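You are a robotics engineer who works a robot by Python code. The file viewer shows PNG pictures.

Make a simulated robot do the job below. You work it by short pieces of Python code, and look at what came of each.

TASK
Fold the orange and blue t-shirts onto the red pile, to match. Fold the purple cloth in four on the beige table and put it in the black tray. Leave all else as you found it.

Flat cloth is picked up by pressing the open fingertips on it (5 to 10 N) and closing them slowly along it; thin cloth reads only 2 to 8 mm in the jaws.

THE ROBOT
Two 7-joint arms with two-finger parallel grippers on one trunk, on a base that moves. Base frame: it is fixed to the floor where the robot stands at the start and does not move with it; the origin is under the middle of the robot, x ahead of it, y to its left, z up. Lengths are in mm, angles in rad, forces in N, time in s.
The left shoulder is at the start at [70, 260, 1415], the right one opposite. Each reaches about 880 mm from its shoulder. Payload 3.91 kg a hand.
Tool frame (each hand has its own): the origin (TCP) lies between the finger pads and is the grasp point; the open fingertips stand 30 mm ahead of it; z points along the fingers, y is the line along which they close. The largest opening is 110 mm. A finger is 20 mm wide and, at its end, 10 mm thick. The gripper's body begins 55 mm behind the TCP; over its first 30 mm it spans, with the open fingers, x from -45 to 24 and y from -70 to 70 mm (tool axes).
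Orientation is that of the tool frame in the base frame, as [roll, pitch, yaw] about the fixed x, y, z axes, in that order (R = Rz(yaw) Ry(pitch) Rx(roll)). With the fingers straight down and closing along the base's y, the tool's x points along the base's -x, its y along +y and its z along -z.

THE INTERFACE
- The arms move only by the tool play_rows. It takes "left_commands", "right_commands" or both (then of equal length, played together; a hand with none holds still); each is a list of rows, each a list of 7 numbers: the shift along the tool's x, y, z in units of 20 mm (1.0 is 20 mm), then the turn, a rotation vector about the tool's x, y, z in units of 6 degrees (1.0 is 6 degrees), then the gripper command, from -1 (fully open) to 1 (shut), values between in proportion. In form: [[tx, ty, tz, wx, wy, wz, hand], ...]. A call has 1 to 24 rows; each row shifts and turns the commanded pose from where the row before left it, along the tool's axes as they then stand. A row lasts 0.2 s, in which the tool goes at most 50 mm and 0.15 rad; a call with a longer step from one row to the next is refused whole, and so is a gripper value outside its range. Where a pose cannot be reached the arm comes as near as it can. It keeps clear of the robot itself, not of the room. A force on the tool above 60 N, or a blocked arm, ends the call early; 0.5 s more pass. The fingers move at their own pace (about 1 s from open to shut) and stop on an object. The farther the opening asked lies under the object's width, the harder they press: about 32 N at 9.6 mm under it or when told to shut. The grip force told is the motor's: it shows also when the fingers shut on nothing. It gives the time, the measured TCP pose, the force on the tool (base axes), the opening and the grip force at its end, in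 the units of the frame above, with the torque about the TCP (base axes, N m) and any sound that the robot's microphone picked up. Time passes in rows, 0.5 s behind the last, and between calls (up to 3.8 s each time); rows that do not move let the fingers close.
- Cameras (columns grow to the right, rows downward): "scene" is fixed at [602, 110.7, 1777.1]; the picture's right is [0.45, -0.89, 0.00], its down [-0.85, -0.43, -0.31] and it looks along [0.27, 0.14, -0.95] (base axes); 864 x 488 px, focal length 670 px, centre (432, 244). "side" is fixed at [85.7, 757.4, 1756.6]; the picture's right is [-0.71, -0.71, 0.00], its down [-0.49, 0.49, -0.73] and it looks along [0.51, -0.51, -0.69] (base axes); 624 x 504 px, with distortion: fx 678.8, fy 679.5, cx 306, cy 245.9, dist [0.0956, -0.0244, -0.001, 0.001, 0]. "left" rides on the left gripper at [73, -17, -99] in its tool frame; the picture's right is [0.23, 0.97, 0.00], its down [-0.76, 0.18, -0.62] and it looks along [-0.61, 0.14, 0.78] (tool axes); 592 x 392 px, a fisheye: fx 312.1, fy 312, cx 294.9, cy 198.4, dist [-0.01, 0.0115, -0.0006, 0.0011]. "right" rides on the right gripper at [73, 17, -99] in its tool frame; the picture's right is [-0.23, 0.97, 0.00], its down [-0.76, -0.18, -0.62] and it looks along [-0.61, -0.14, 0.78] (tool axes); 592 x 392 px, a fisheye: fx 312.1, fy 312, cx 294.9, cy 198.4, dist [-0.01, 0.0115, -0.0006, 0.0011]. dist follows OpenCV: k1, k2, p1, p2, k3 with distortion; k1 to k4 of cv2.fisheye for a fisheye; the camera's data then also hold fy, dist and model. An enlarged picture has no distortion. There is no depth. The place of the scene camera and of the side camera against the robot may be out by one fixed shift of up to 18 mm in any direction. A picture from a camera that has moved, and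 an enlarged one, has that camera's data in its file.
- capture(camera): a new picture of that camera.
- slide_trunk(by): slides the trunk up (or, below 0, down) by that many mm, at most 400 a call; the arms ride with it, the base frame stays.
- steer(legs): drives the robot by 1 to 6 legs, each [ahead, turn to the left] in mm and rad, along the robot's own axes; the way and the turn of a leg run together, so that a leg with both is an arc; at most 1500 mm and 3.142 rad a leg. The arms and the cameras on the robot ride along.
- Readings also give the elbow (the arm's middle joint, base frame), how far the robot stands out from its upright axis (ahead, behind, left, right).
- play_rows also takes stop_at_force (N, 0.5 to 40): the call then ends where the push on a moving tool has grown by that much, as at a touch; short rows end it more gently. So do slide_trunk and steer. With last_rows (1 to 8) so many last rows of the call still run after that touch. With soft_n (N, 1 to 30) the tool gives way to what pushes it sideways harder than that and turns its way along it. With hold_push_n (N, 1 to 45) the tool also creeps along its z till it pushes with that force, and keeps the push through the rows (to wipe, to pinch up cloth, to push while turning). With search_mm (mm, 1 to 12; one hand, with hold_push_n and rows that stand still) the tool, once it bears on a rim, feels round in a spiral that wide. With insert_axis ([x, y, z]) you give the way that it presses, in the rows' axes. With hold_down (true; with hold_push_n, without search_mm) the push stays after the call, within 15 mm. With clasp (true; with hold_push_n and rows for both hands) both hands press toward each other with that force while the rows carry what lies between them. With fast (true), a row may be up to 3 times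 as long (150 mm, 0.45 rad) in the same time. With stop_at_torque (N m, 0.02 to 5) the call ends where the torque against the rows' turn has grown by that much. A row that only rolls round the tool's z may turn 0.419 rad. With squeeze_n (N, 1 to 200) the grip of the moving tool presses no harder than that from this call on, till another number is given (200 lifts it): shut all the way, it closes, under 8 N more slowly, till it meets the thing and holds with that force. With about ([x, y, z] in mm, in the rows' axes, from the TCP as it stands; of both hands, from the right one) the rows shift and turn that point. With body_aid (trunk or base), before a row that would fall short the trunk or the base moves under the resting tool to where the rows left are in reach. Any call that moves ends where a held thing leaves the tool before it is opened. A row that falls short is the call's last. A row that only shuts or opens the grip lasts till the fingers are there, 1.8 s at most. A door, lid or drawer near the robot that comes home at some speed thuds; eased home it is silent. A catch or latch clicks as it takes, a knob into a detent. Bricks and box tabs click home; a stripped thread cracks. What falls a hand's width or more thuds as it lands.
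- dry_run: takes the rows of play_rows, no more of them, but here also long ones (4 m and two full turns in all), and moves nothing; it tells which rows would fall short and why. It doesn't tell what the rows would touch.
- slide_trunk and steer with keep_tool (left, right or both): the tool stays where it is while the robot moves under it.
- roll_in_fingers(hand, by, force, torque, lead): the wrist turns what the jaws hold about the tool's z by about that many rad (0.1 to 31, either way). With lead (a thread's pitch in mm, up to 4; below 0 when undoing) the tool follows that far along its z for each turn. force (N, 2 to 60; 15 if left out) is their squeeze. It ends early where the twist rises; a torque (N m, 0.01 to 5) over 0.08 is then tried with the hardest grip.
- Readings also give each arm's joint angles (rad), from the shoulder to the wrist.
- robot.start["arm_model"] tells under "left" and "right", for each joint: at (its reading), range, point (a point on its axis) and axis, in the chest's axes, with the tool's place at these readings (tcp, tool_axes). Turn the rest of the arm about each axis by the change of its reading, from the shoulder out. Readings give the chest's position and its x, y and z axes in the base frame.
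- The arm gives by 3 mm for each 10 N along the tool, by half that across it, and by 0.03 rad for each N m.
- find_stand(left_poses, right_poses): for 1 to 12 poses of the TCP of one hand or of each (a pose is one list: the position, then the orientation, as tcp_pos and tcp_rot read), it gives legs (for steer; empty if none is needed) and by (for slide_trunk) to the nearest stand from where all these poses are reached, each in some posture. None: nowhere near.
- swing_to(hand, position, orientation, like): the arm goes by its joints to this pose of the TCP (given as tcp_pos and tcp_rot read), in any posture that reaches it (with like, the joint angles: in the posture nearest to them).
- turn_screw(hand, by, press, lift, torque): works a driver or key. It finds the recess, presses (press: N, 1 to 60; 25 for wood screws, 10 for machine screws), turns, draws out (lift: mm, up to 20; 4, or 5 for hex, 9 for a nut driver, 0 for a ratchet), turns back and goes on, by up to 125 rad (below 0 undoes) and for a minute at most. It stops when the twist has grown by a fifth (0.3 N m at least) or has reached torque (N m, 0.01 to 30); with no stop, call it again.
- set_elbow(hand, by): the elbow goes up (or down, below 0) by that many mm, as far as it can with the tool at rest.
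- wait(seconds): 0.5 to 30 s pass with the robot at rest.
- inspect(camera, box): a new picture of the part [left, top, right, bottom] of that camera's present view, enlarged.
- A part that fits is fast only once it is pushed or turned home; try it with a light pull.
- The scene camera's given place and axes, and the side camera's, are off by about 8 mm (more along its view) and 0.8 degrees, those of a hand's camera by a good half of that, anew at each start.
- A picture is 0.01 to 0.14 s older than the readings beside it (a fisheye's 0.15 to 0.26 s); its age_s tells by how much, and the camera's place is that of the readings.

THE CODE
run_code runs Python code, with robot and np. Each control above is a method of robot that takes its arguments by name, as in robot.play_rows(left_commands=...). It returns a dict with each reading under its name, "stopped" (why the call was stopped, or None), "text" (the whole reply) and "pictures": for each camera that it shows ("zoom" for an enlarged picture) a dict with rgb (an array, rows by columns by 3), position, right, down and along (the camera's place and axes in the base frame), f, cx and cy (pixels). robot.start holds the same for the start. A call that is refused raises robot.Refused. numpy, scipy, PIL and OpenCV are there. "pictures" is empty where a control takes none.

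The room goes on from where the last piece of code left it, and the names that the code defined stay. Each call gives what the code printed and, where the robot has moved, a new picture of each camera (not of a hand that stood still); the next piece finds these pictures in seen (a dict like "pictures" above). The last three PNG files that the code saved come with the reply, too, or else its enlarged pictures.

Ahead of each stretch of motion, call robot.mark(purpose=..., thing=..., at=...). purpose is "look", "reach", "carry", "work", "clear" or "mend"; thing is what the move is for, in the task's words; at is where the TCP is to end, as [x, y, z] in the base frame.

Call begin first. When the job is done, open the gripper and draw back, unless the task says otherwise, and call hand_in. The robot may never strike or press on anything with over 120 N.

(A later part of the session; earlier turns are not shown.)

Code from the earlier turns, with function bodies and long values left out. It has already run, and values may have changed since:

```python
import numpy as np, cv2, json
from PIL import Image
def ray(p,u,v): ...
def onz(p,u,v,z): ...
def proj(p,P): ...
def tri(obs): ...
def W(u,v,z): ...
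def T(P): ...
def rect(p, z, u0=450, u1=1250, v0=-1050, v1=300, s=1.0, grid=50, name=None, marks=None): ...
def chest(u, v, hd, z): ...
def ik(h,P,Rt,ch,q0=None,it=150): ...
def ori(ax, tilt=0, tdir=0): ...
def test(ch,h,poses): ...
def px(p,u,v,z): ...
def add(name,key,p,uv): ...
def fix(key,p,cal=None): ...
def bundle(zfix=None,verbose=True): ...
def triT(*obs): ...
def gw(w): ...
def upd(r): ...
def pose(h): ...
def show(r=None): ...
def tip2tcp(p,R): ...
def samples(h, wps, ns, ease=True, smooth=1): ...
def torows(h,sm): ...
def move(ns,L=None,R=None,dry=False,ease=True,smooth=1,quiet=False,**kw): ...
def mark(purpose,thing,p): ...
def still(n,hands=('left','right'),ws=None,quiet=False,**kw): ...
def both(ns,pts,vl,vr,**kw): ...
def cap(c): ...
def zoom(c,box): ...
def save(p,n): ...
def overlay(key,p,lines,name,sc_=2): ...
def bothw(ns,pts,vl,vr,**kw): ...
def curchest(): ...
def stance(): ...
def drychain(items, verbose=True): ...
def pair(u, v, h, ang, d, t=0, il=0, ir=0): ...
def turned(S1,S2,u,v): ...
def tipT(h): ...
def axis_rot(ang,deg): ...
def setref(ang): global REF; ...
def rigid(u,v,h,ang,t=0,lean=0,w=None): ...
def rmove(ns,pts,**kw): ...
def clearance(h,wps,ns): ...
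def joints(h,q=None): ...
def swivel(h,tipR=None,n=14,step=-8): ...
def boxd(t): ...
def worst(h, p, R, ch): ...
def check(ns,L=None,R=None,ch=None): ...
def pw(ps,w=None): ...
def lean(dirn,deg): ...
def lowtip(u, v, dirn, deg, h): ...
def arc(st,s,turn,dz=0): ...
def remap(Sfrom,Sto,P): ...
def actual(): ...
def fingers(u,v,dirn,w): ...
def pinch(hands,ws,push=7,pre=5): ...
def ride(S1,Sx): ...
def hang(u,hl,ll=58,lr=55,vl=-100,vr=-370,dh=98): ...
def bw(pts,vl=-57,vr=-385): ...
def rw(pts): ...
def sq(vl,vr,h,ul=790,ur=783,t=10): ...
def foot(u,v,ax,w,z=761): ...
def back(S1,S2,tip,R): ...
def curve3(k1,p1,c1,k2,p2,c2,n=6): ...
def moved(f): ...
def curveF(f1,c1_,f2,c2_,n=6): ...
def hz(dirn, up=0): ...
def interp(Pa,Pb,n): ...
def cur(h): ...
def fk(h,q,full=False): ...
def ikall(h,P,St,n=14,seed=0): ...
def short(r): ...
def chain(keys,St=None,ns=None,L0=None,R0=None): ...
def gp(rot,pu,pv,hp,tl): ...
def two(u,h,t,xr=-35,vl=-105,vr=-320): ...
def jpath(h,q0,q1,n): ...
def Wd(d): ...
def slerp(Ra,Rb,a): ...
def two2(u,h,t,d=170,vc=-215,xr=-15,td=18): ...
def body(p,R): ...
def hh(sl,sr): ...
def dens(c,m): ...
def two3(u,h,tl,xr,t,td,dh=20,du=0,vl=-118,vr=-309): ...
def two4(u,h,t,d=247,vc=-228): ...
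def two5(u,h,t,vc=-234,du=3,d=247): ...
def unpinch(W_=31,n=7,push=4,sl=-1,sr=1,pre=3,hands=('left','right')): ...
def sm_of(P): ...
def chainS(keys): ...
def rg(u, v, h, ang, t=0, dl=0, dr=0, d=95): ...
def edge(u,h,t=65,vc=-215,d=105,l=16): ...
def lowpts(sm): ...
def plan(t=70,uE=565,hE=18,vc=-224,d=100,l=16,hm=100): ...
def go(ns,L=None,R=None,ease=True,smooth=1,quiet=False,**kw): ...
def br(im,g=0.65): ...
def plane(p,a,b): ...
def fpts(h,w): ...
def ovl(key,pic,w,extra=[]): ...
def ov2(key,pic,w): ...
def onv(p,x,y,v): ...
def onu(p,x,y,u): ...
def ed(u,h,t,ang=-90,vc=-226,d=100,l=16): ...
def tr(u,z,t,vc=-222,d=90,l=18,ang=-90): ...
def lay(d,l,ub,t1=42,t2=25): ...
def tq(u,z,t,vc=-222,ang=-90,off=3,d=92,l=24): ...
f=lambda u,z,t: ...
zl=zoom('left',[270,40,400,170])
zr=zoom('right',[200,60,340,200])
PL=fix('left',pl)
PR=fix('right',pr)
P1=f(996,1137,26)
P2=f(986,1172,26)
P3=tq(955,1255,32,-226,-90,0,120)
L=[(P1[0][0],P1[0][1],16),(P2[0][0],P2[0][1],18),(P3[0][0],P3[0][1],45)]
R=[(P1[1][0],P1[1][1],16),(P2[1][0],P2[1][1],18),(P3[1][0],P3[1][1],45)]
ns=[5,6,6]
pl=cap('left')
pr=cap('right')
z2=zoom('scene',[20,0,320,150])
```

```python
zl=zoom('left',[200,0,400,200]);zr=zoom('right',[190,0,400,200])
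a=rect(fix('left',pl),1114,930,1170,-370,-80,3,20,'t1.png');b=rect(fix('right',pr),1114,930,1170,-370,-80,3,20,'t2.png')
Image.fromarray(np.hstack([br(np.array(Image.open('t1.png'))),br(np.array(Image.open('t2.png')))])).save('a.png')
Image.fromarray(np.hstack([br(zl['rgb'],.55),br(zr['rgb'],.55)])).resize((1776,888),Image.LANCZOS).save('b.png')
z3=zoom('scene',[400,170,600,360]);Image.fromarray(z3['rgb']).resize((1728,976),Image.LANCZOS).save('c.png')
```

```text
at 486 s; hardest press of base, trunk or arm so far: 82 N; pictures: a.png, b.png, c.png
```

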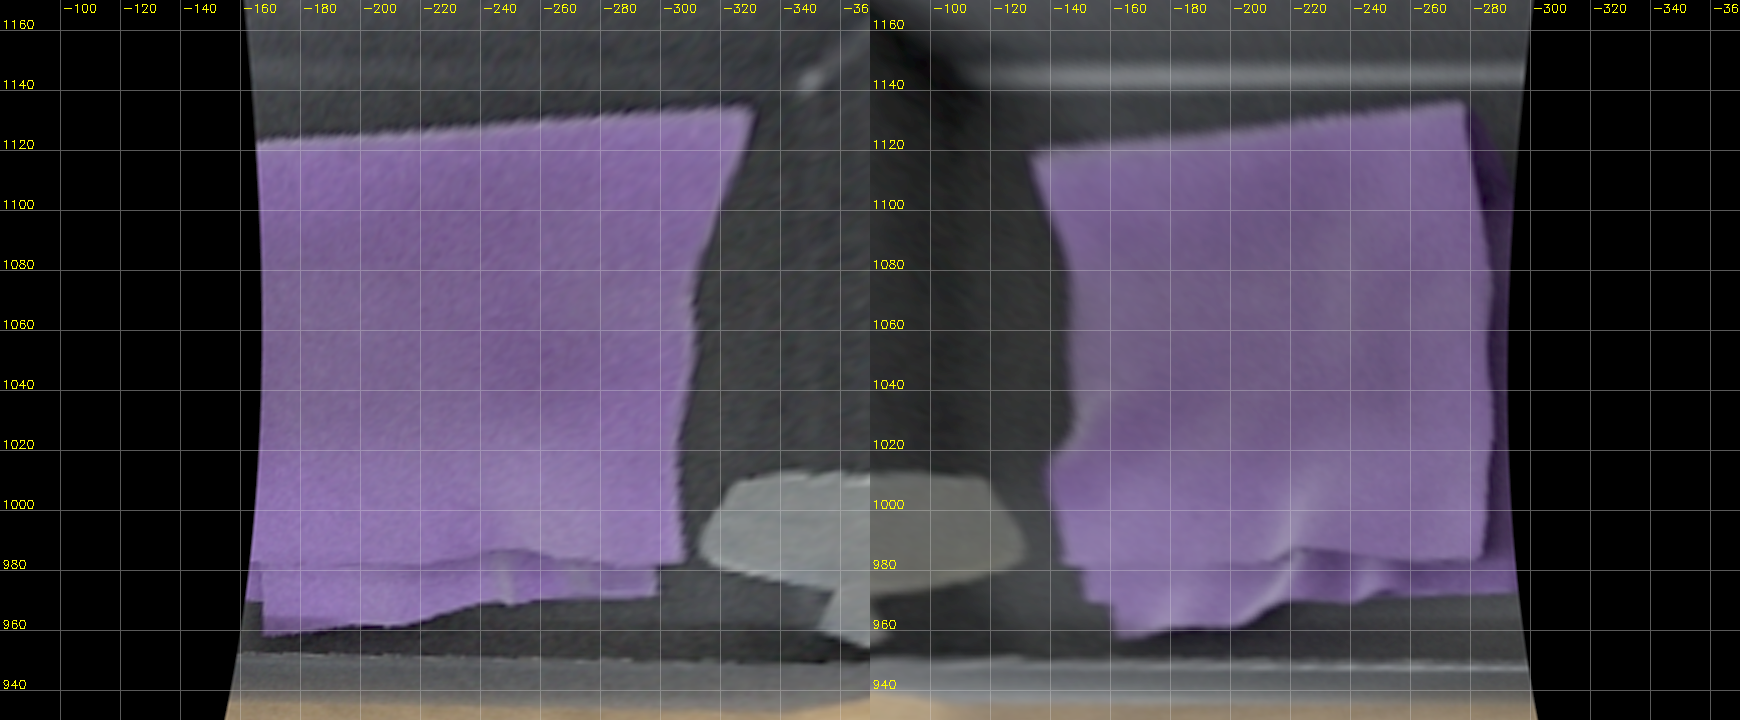

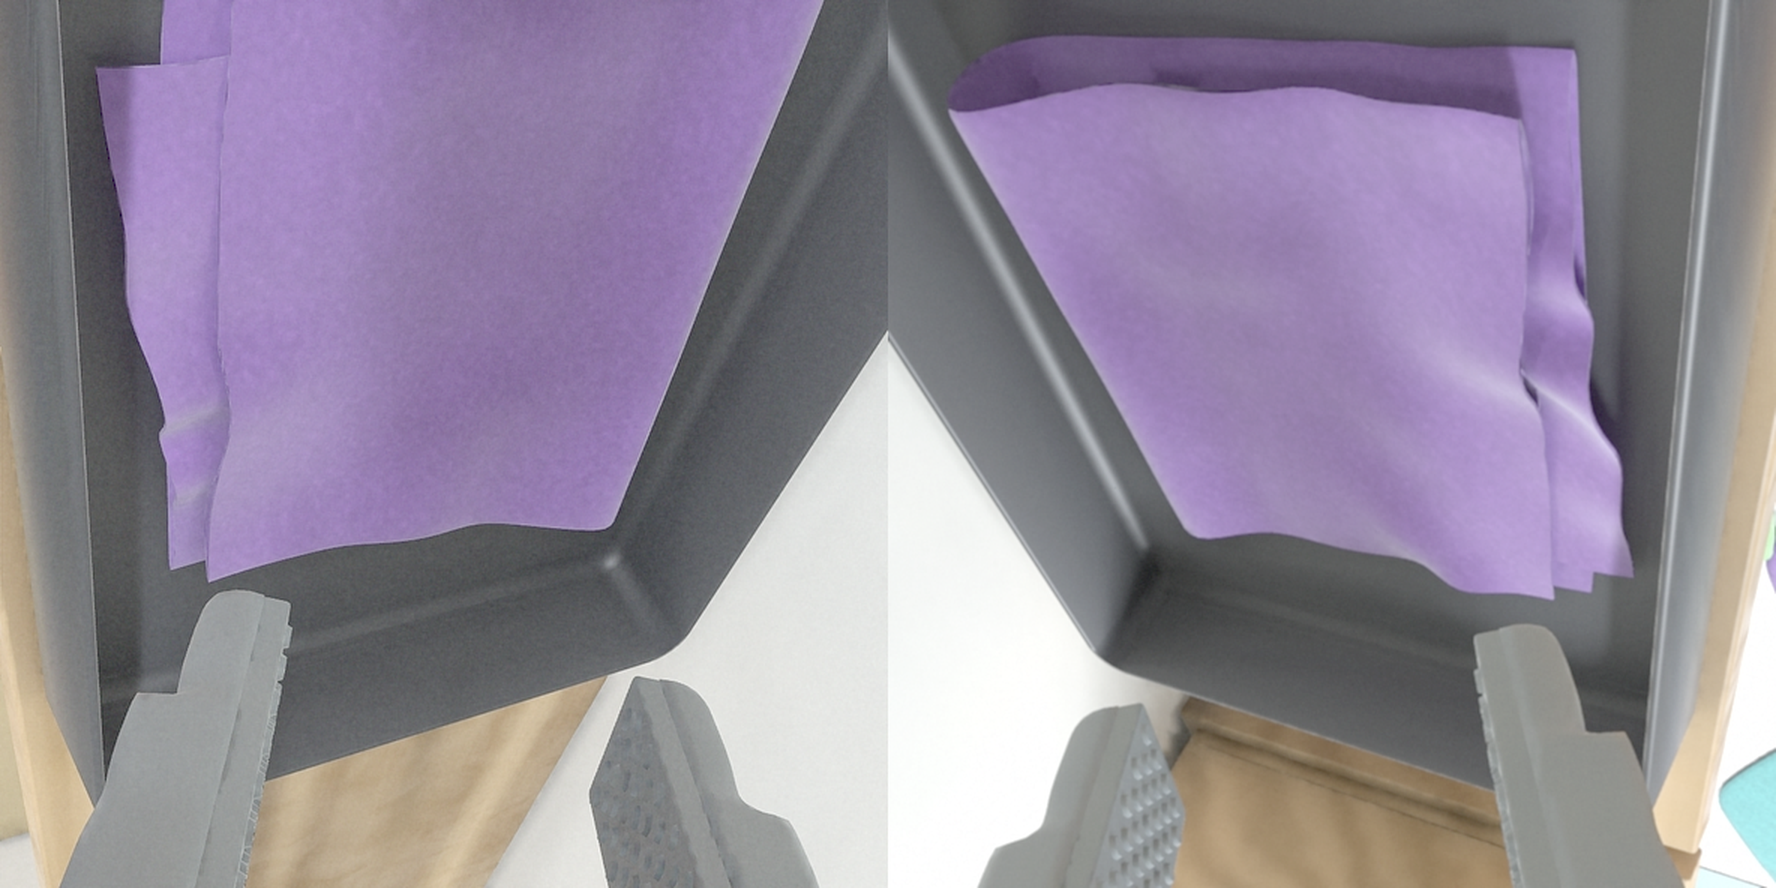

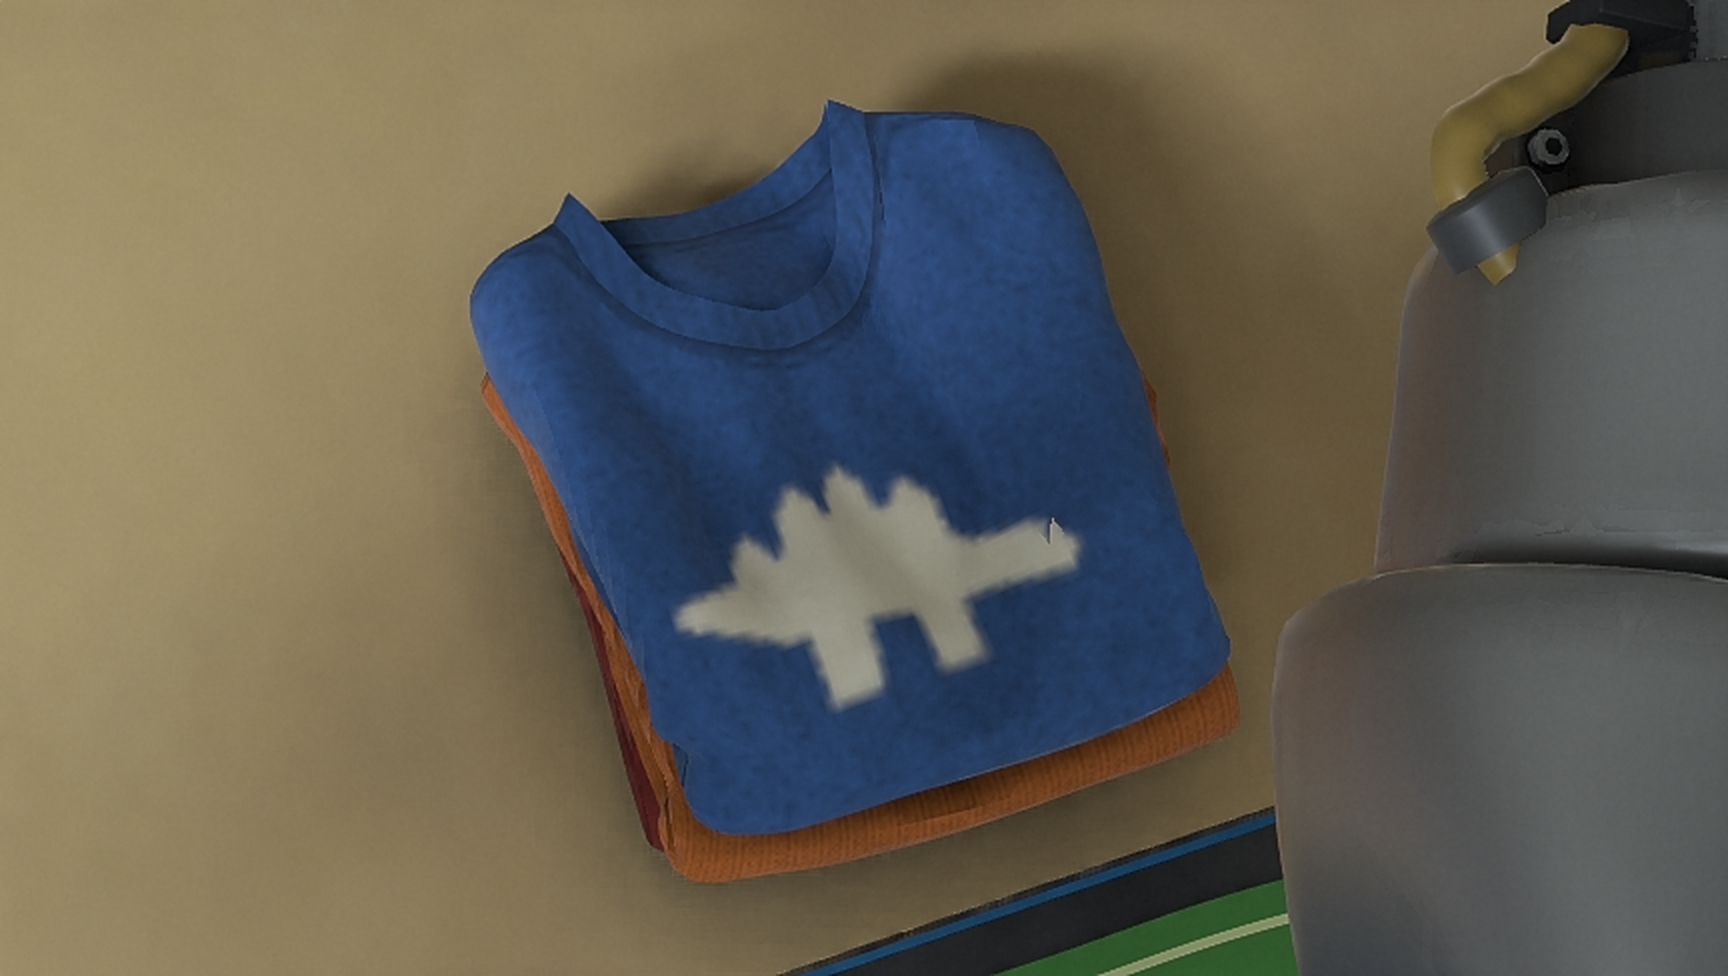

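```python
St=stance();print(ride(St,(St[0]-220,St[1],St[2],St[3])))
mark('clear','purple cloth',(735,-165,1255))
r=upd(robot.steer(legs=[[-220,0]]));show(r);print(stance())
ps=cap('scene');pd=cap('side');s0=robot.start['pictures']
Image.fromarray(np.hstack([s0['scene']['rgb'],ps['rgb']])).save('a.png')
Image.fromarray(np.hstack([s0['side']['rgb'],pd['rgb']])).save('b.png')
```

```text
[([438, 438, 393], [735.0, -165.0, 1255.0], [689.0, -46.0, 1330.0]), ([340, 472, 412], [736.0, -286.0, 1255.0], [689.0, -405.0, 1331.0])]
t 488.1 stopped None
  left tcp [ 717.7 -148.8 1278.7] tip [ 732.3 -161.1 1255.5] z [ 0.49 -0.41 -0.77] x [ 0.22  0.91 -0.35] F [0.4 0.5 0.1] w 44.5 gf 0.0 q [1.68, 0.41, -1.46, 1.96, -1.21, -0.36, 1.38] elb [ 583.  194. 1466.]
  right tcp [ 719.1 -294.7 1279.1] tip [ 733.5 -282.5 1255.8] z [ 0.48  0.41 -0.78] x [ 0.22 -0.91 -0.35] F [-0.1 -0.1  0.2] w 44.5 gf 0.0 q [1.62, 0.58, -1.38, 2.01, -1.24, -0.31, 1.25] elb [ 556. -631. 1447.]
   ['hardest press of base, trunk or arm so far: 82 N', 'stops so far: 2']
(np.float64(154.7), np.float64(-187.7), np.float64(-0.2), np.float64(1422.6))
at 488 s; hardest press of base, trunk or arm so far: 82 N; pictures: scene, right, left, side, a.png, b.png
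```

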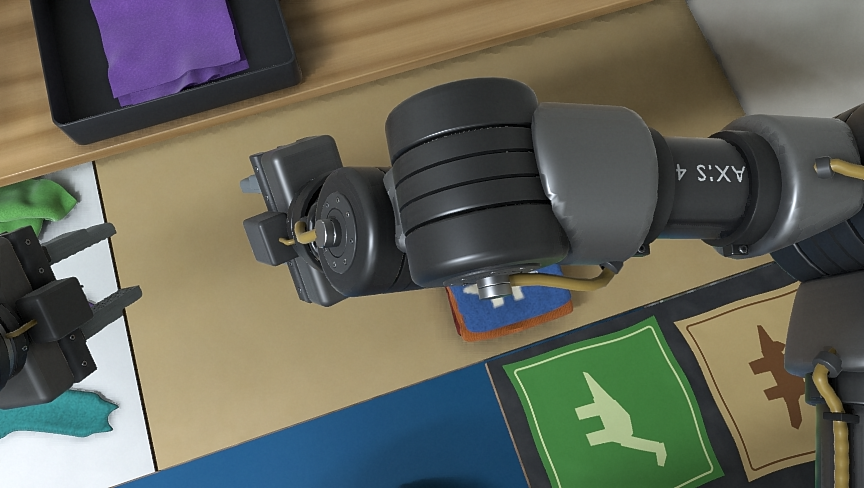

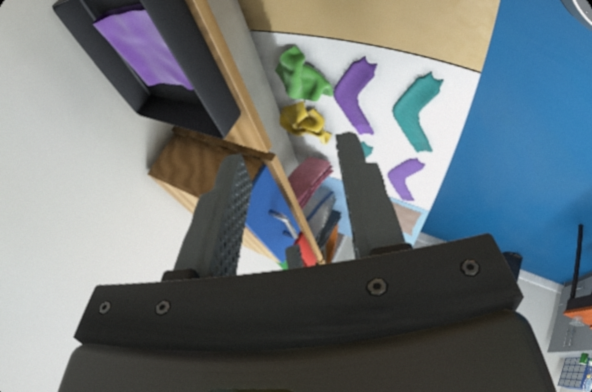

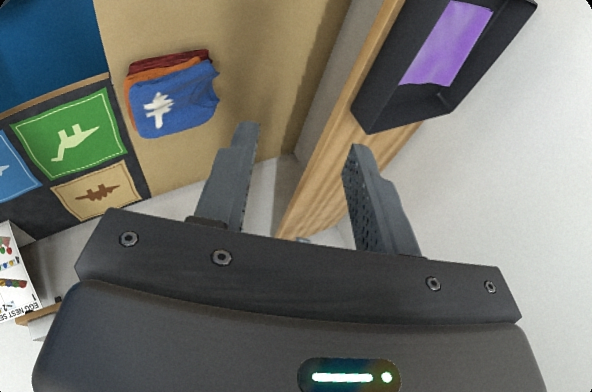

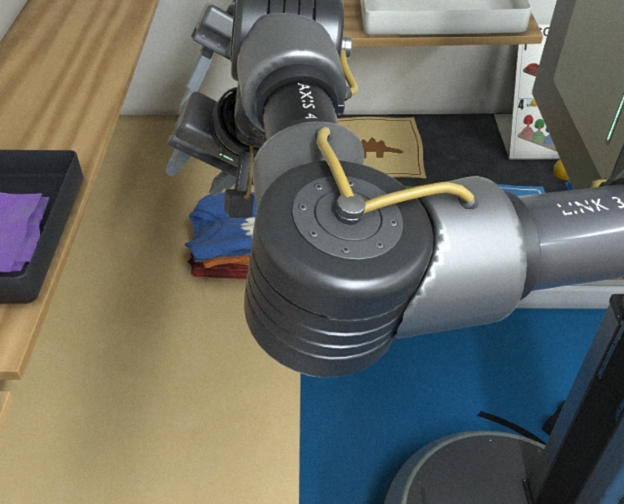

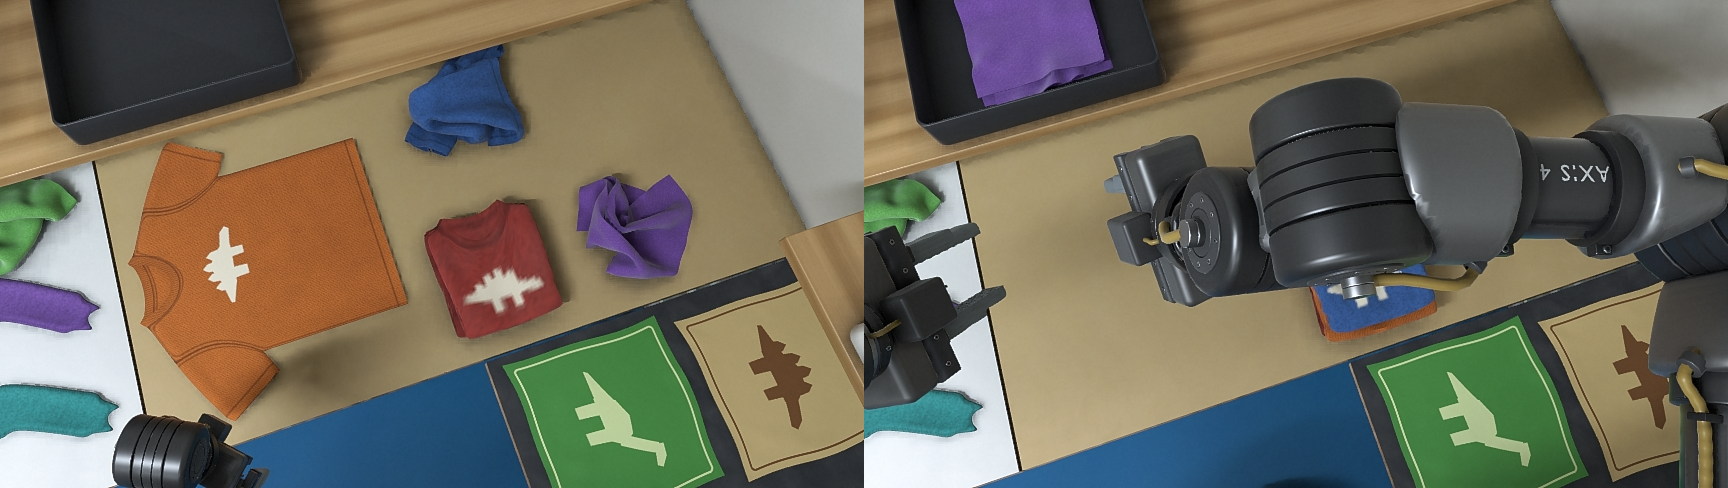

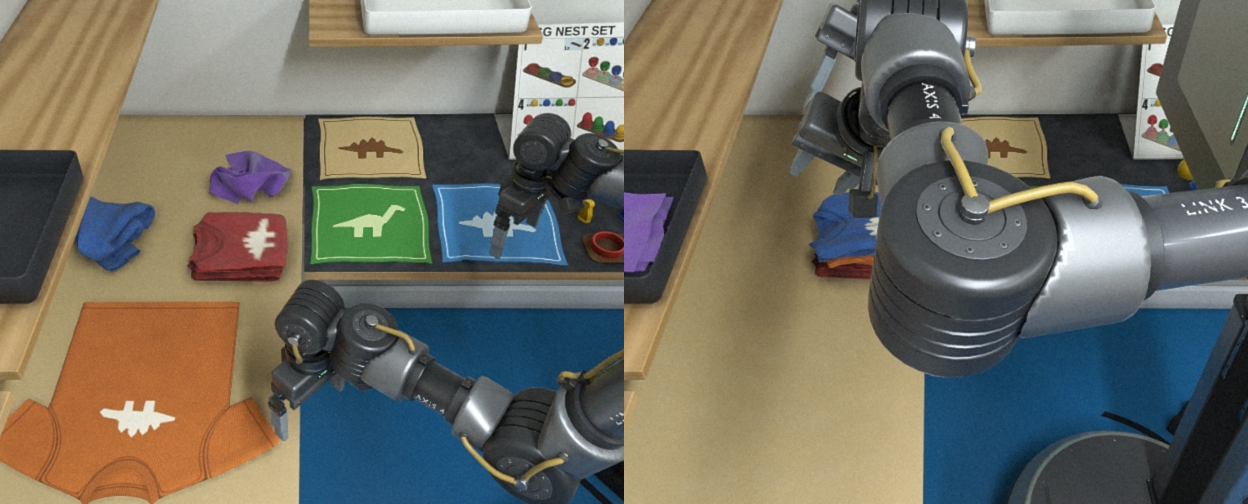

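Request:
hand_in()

```text
Handed in.
```

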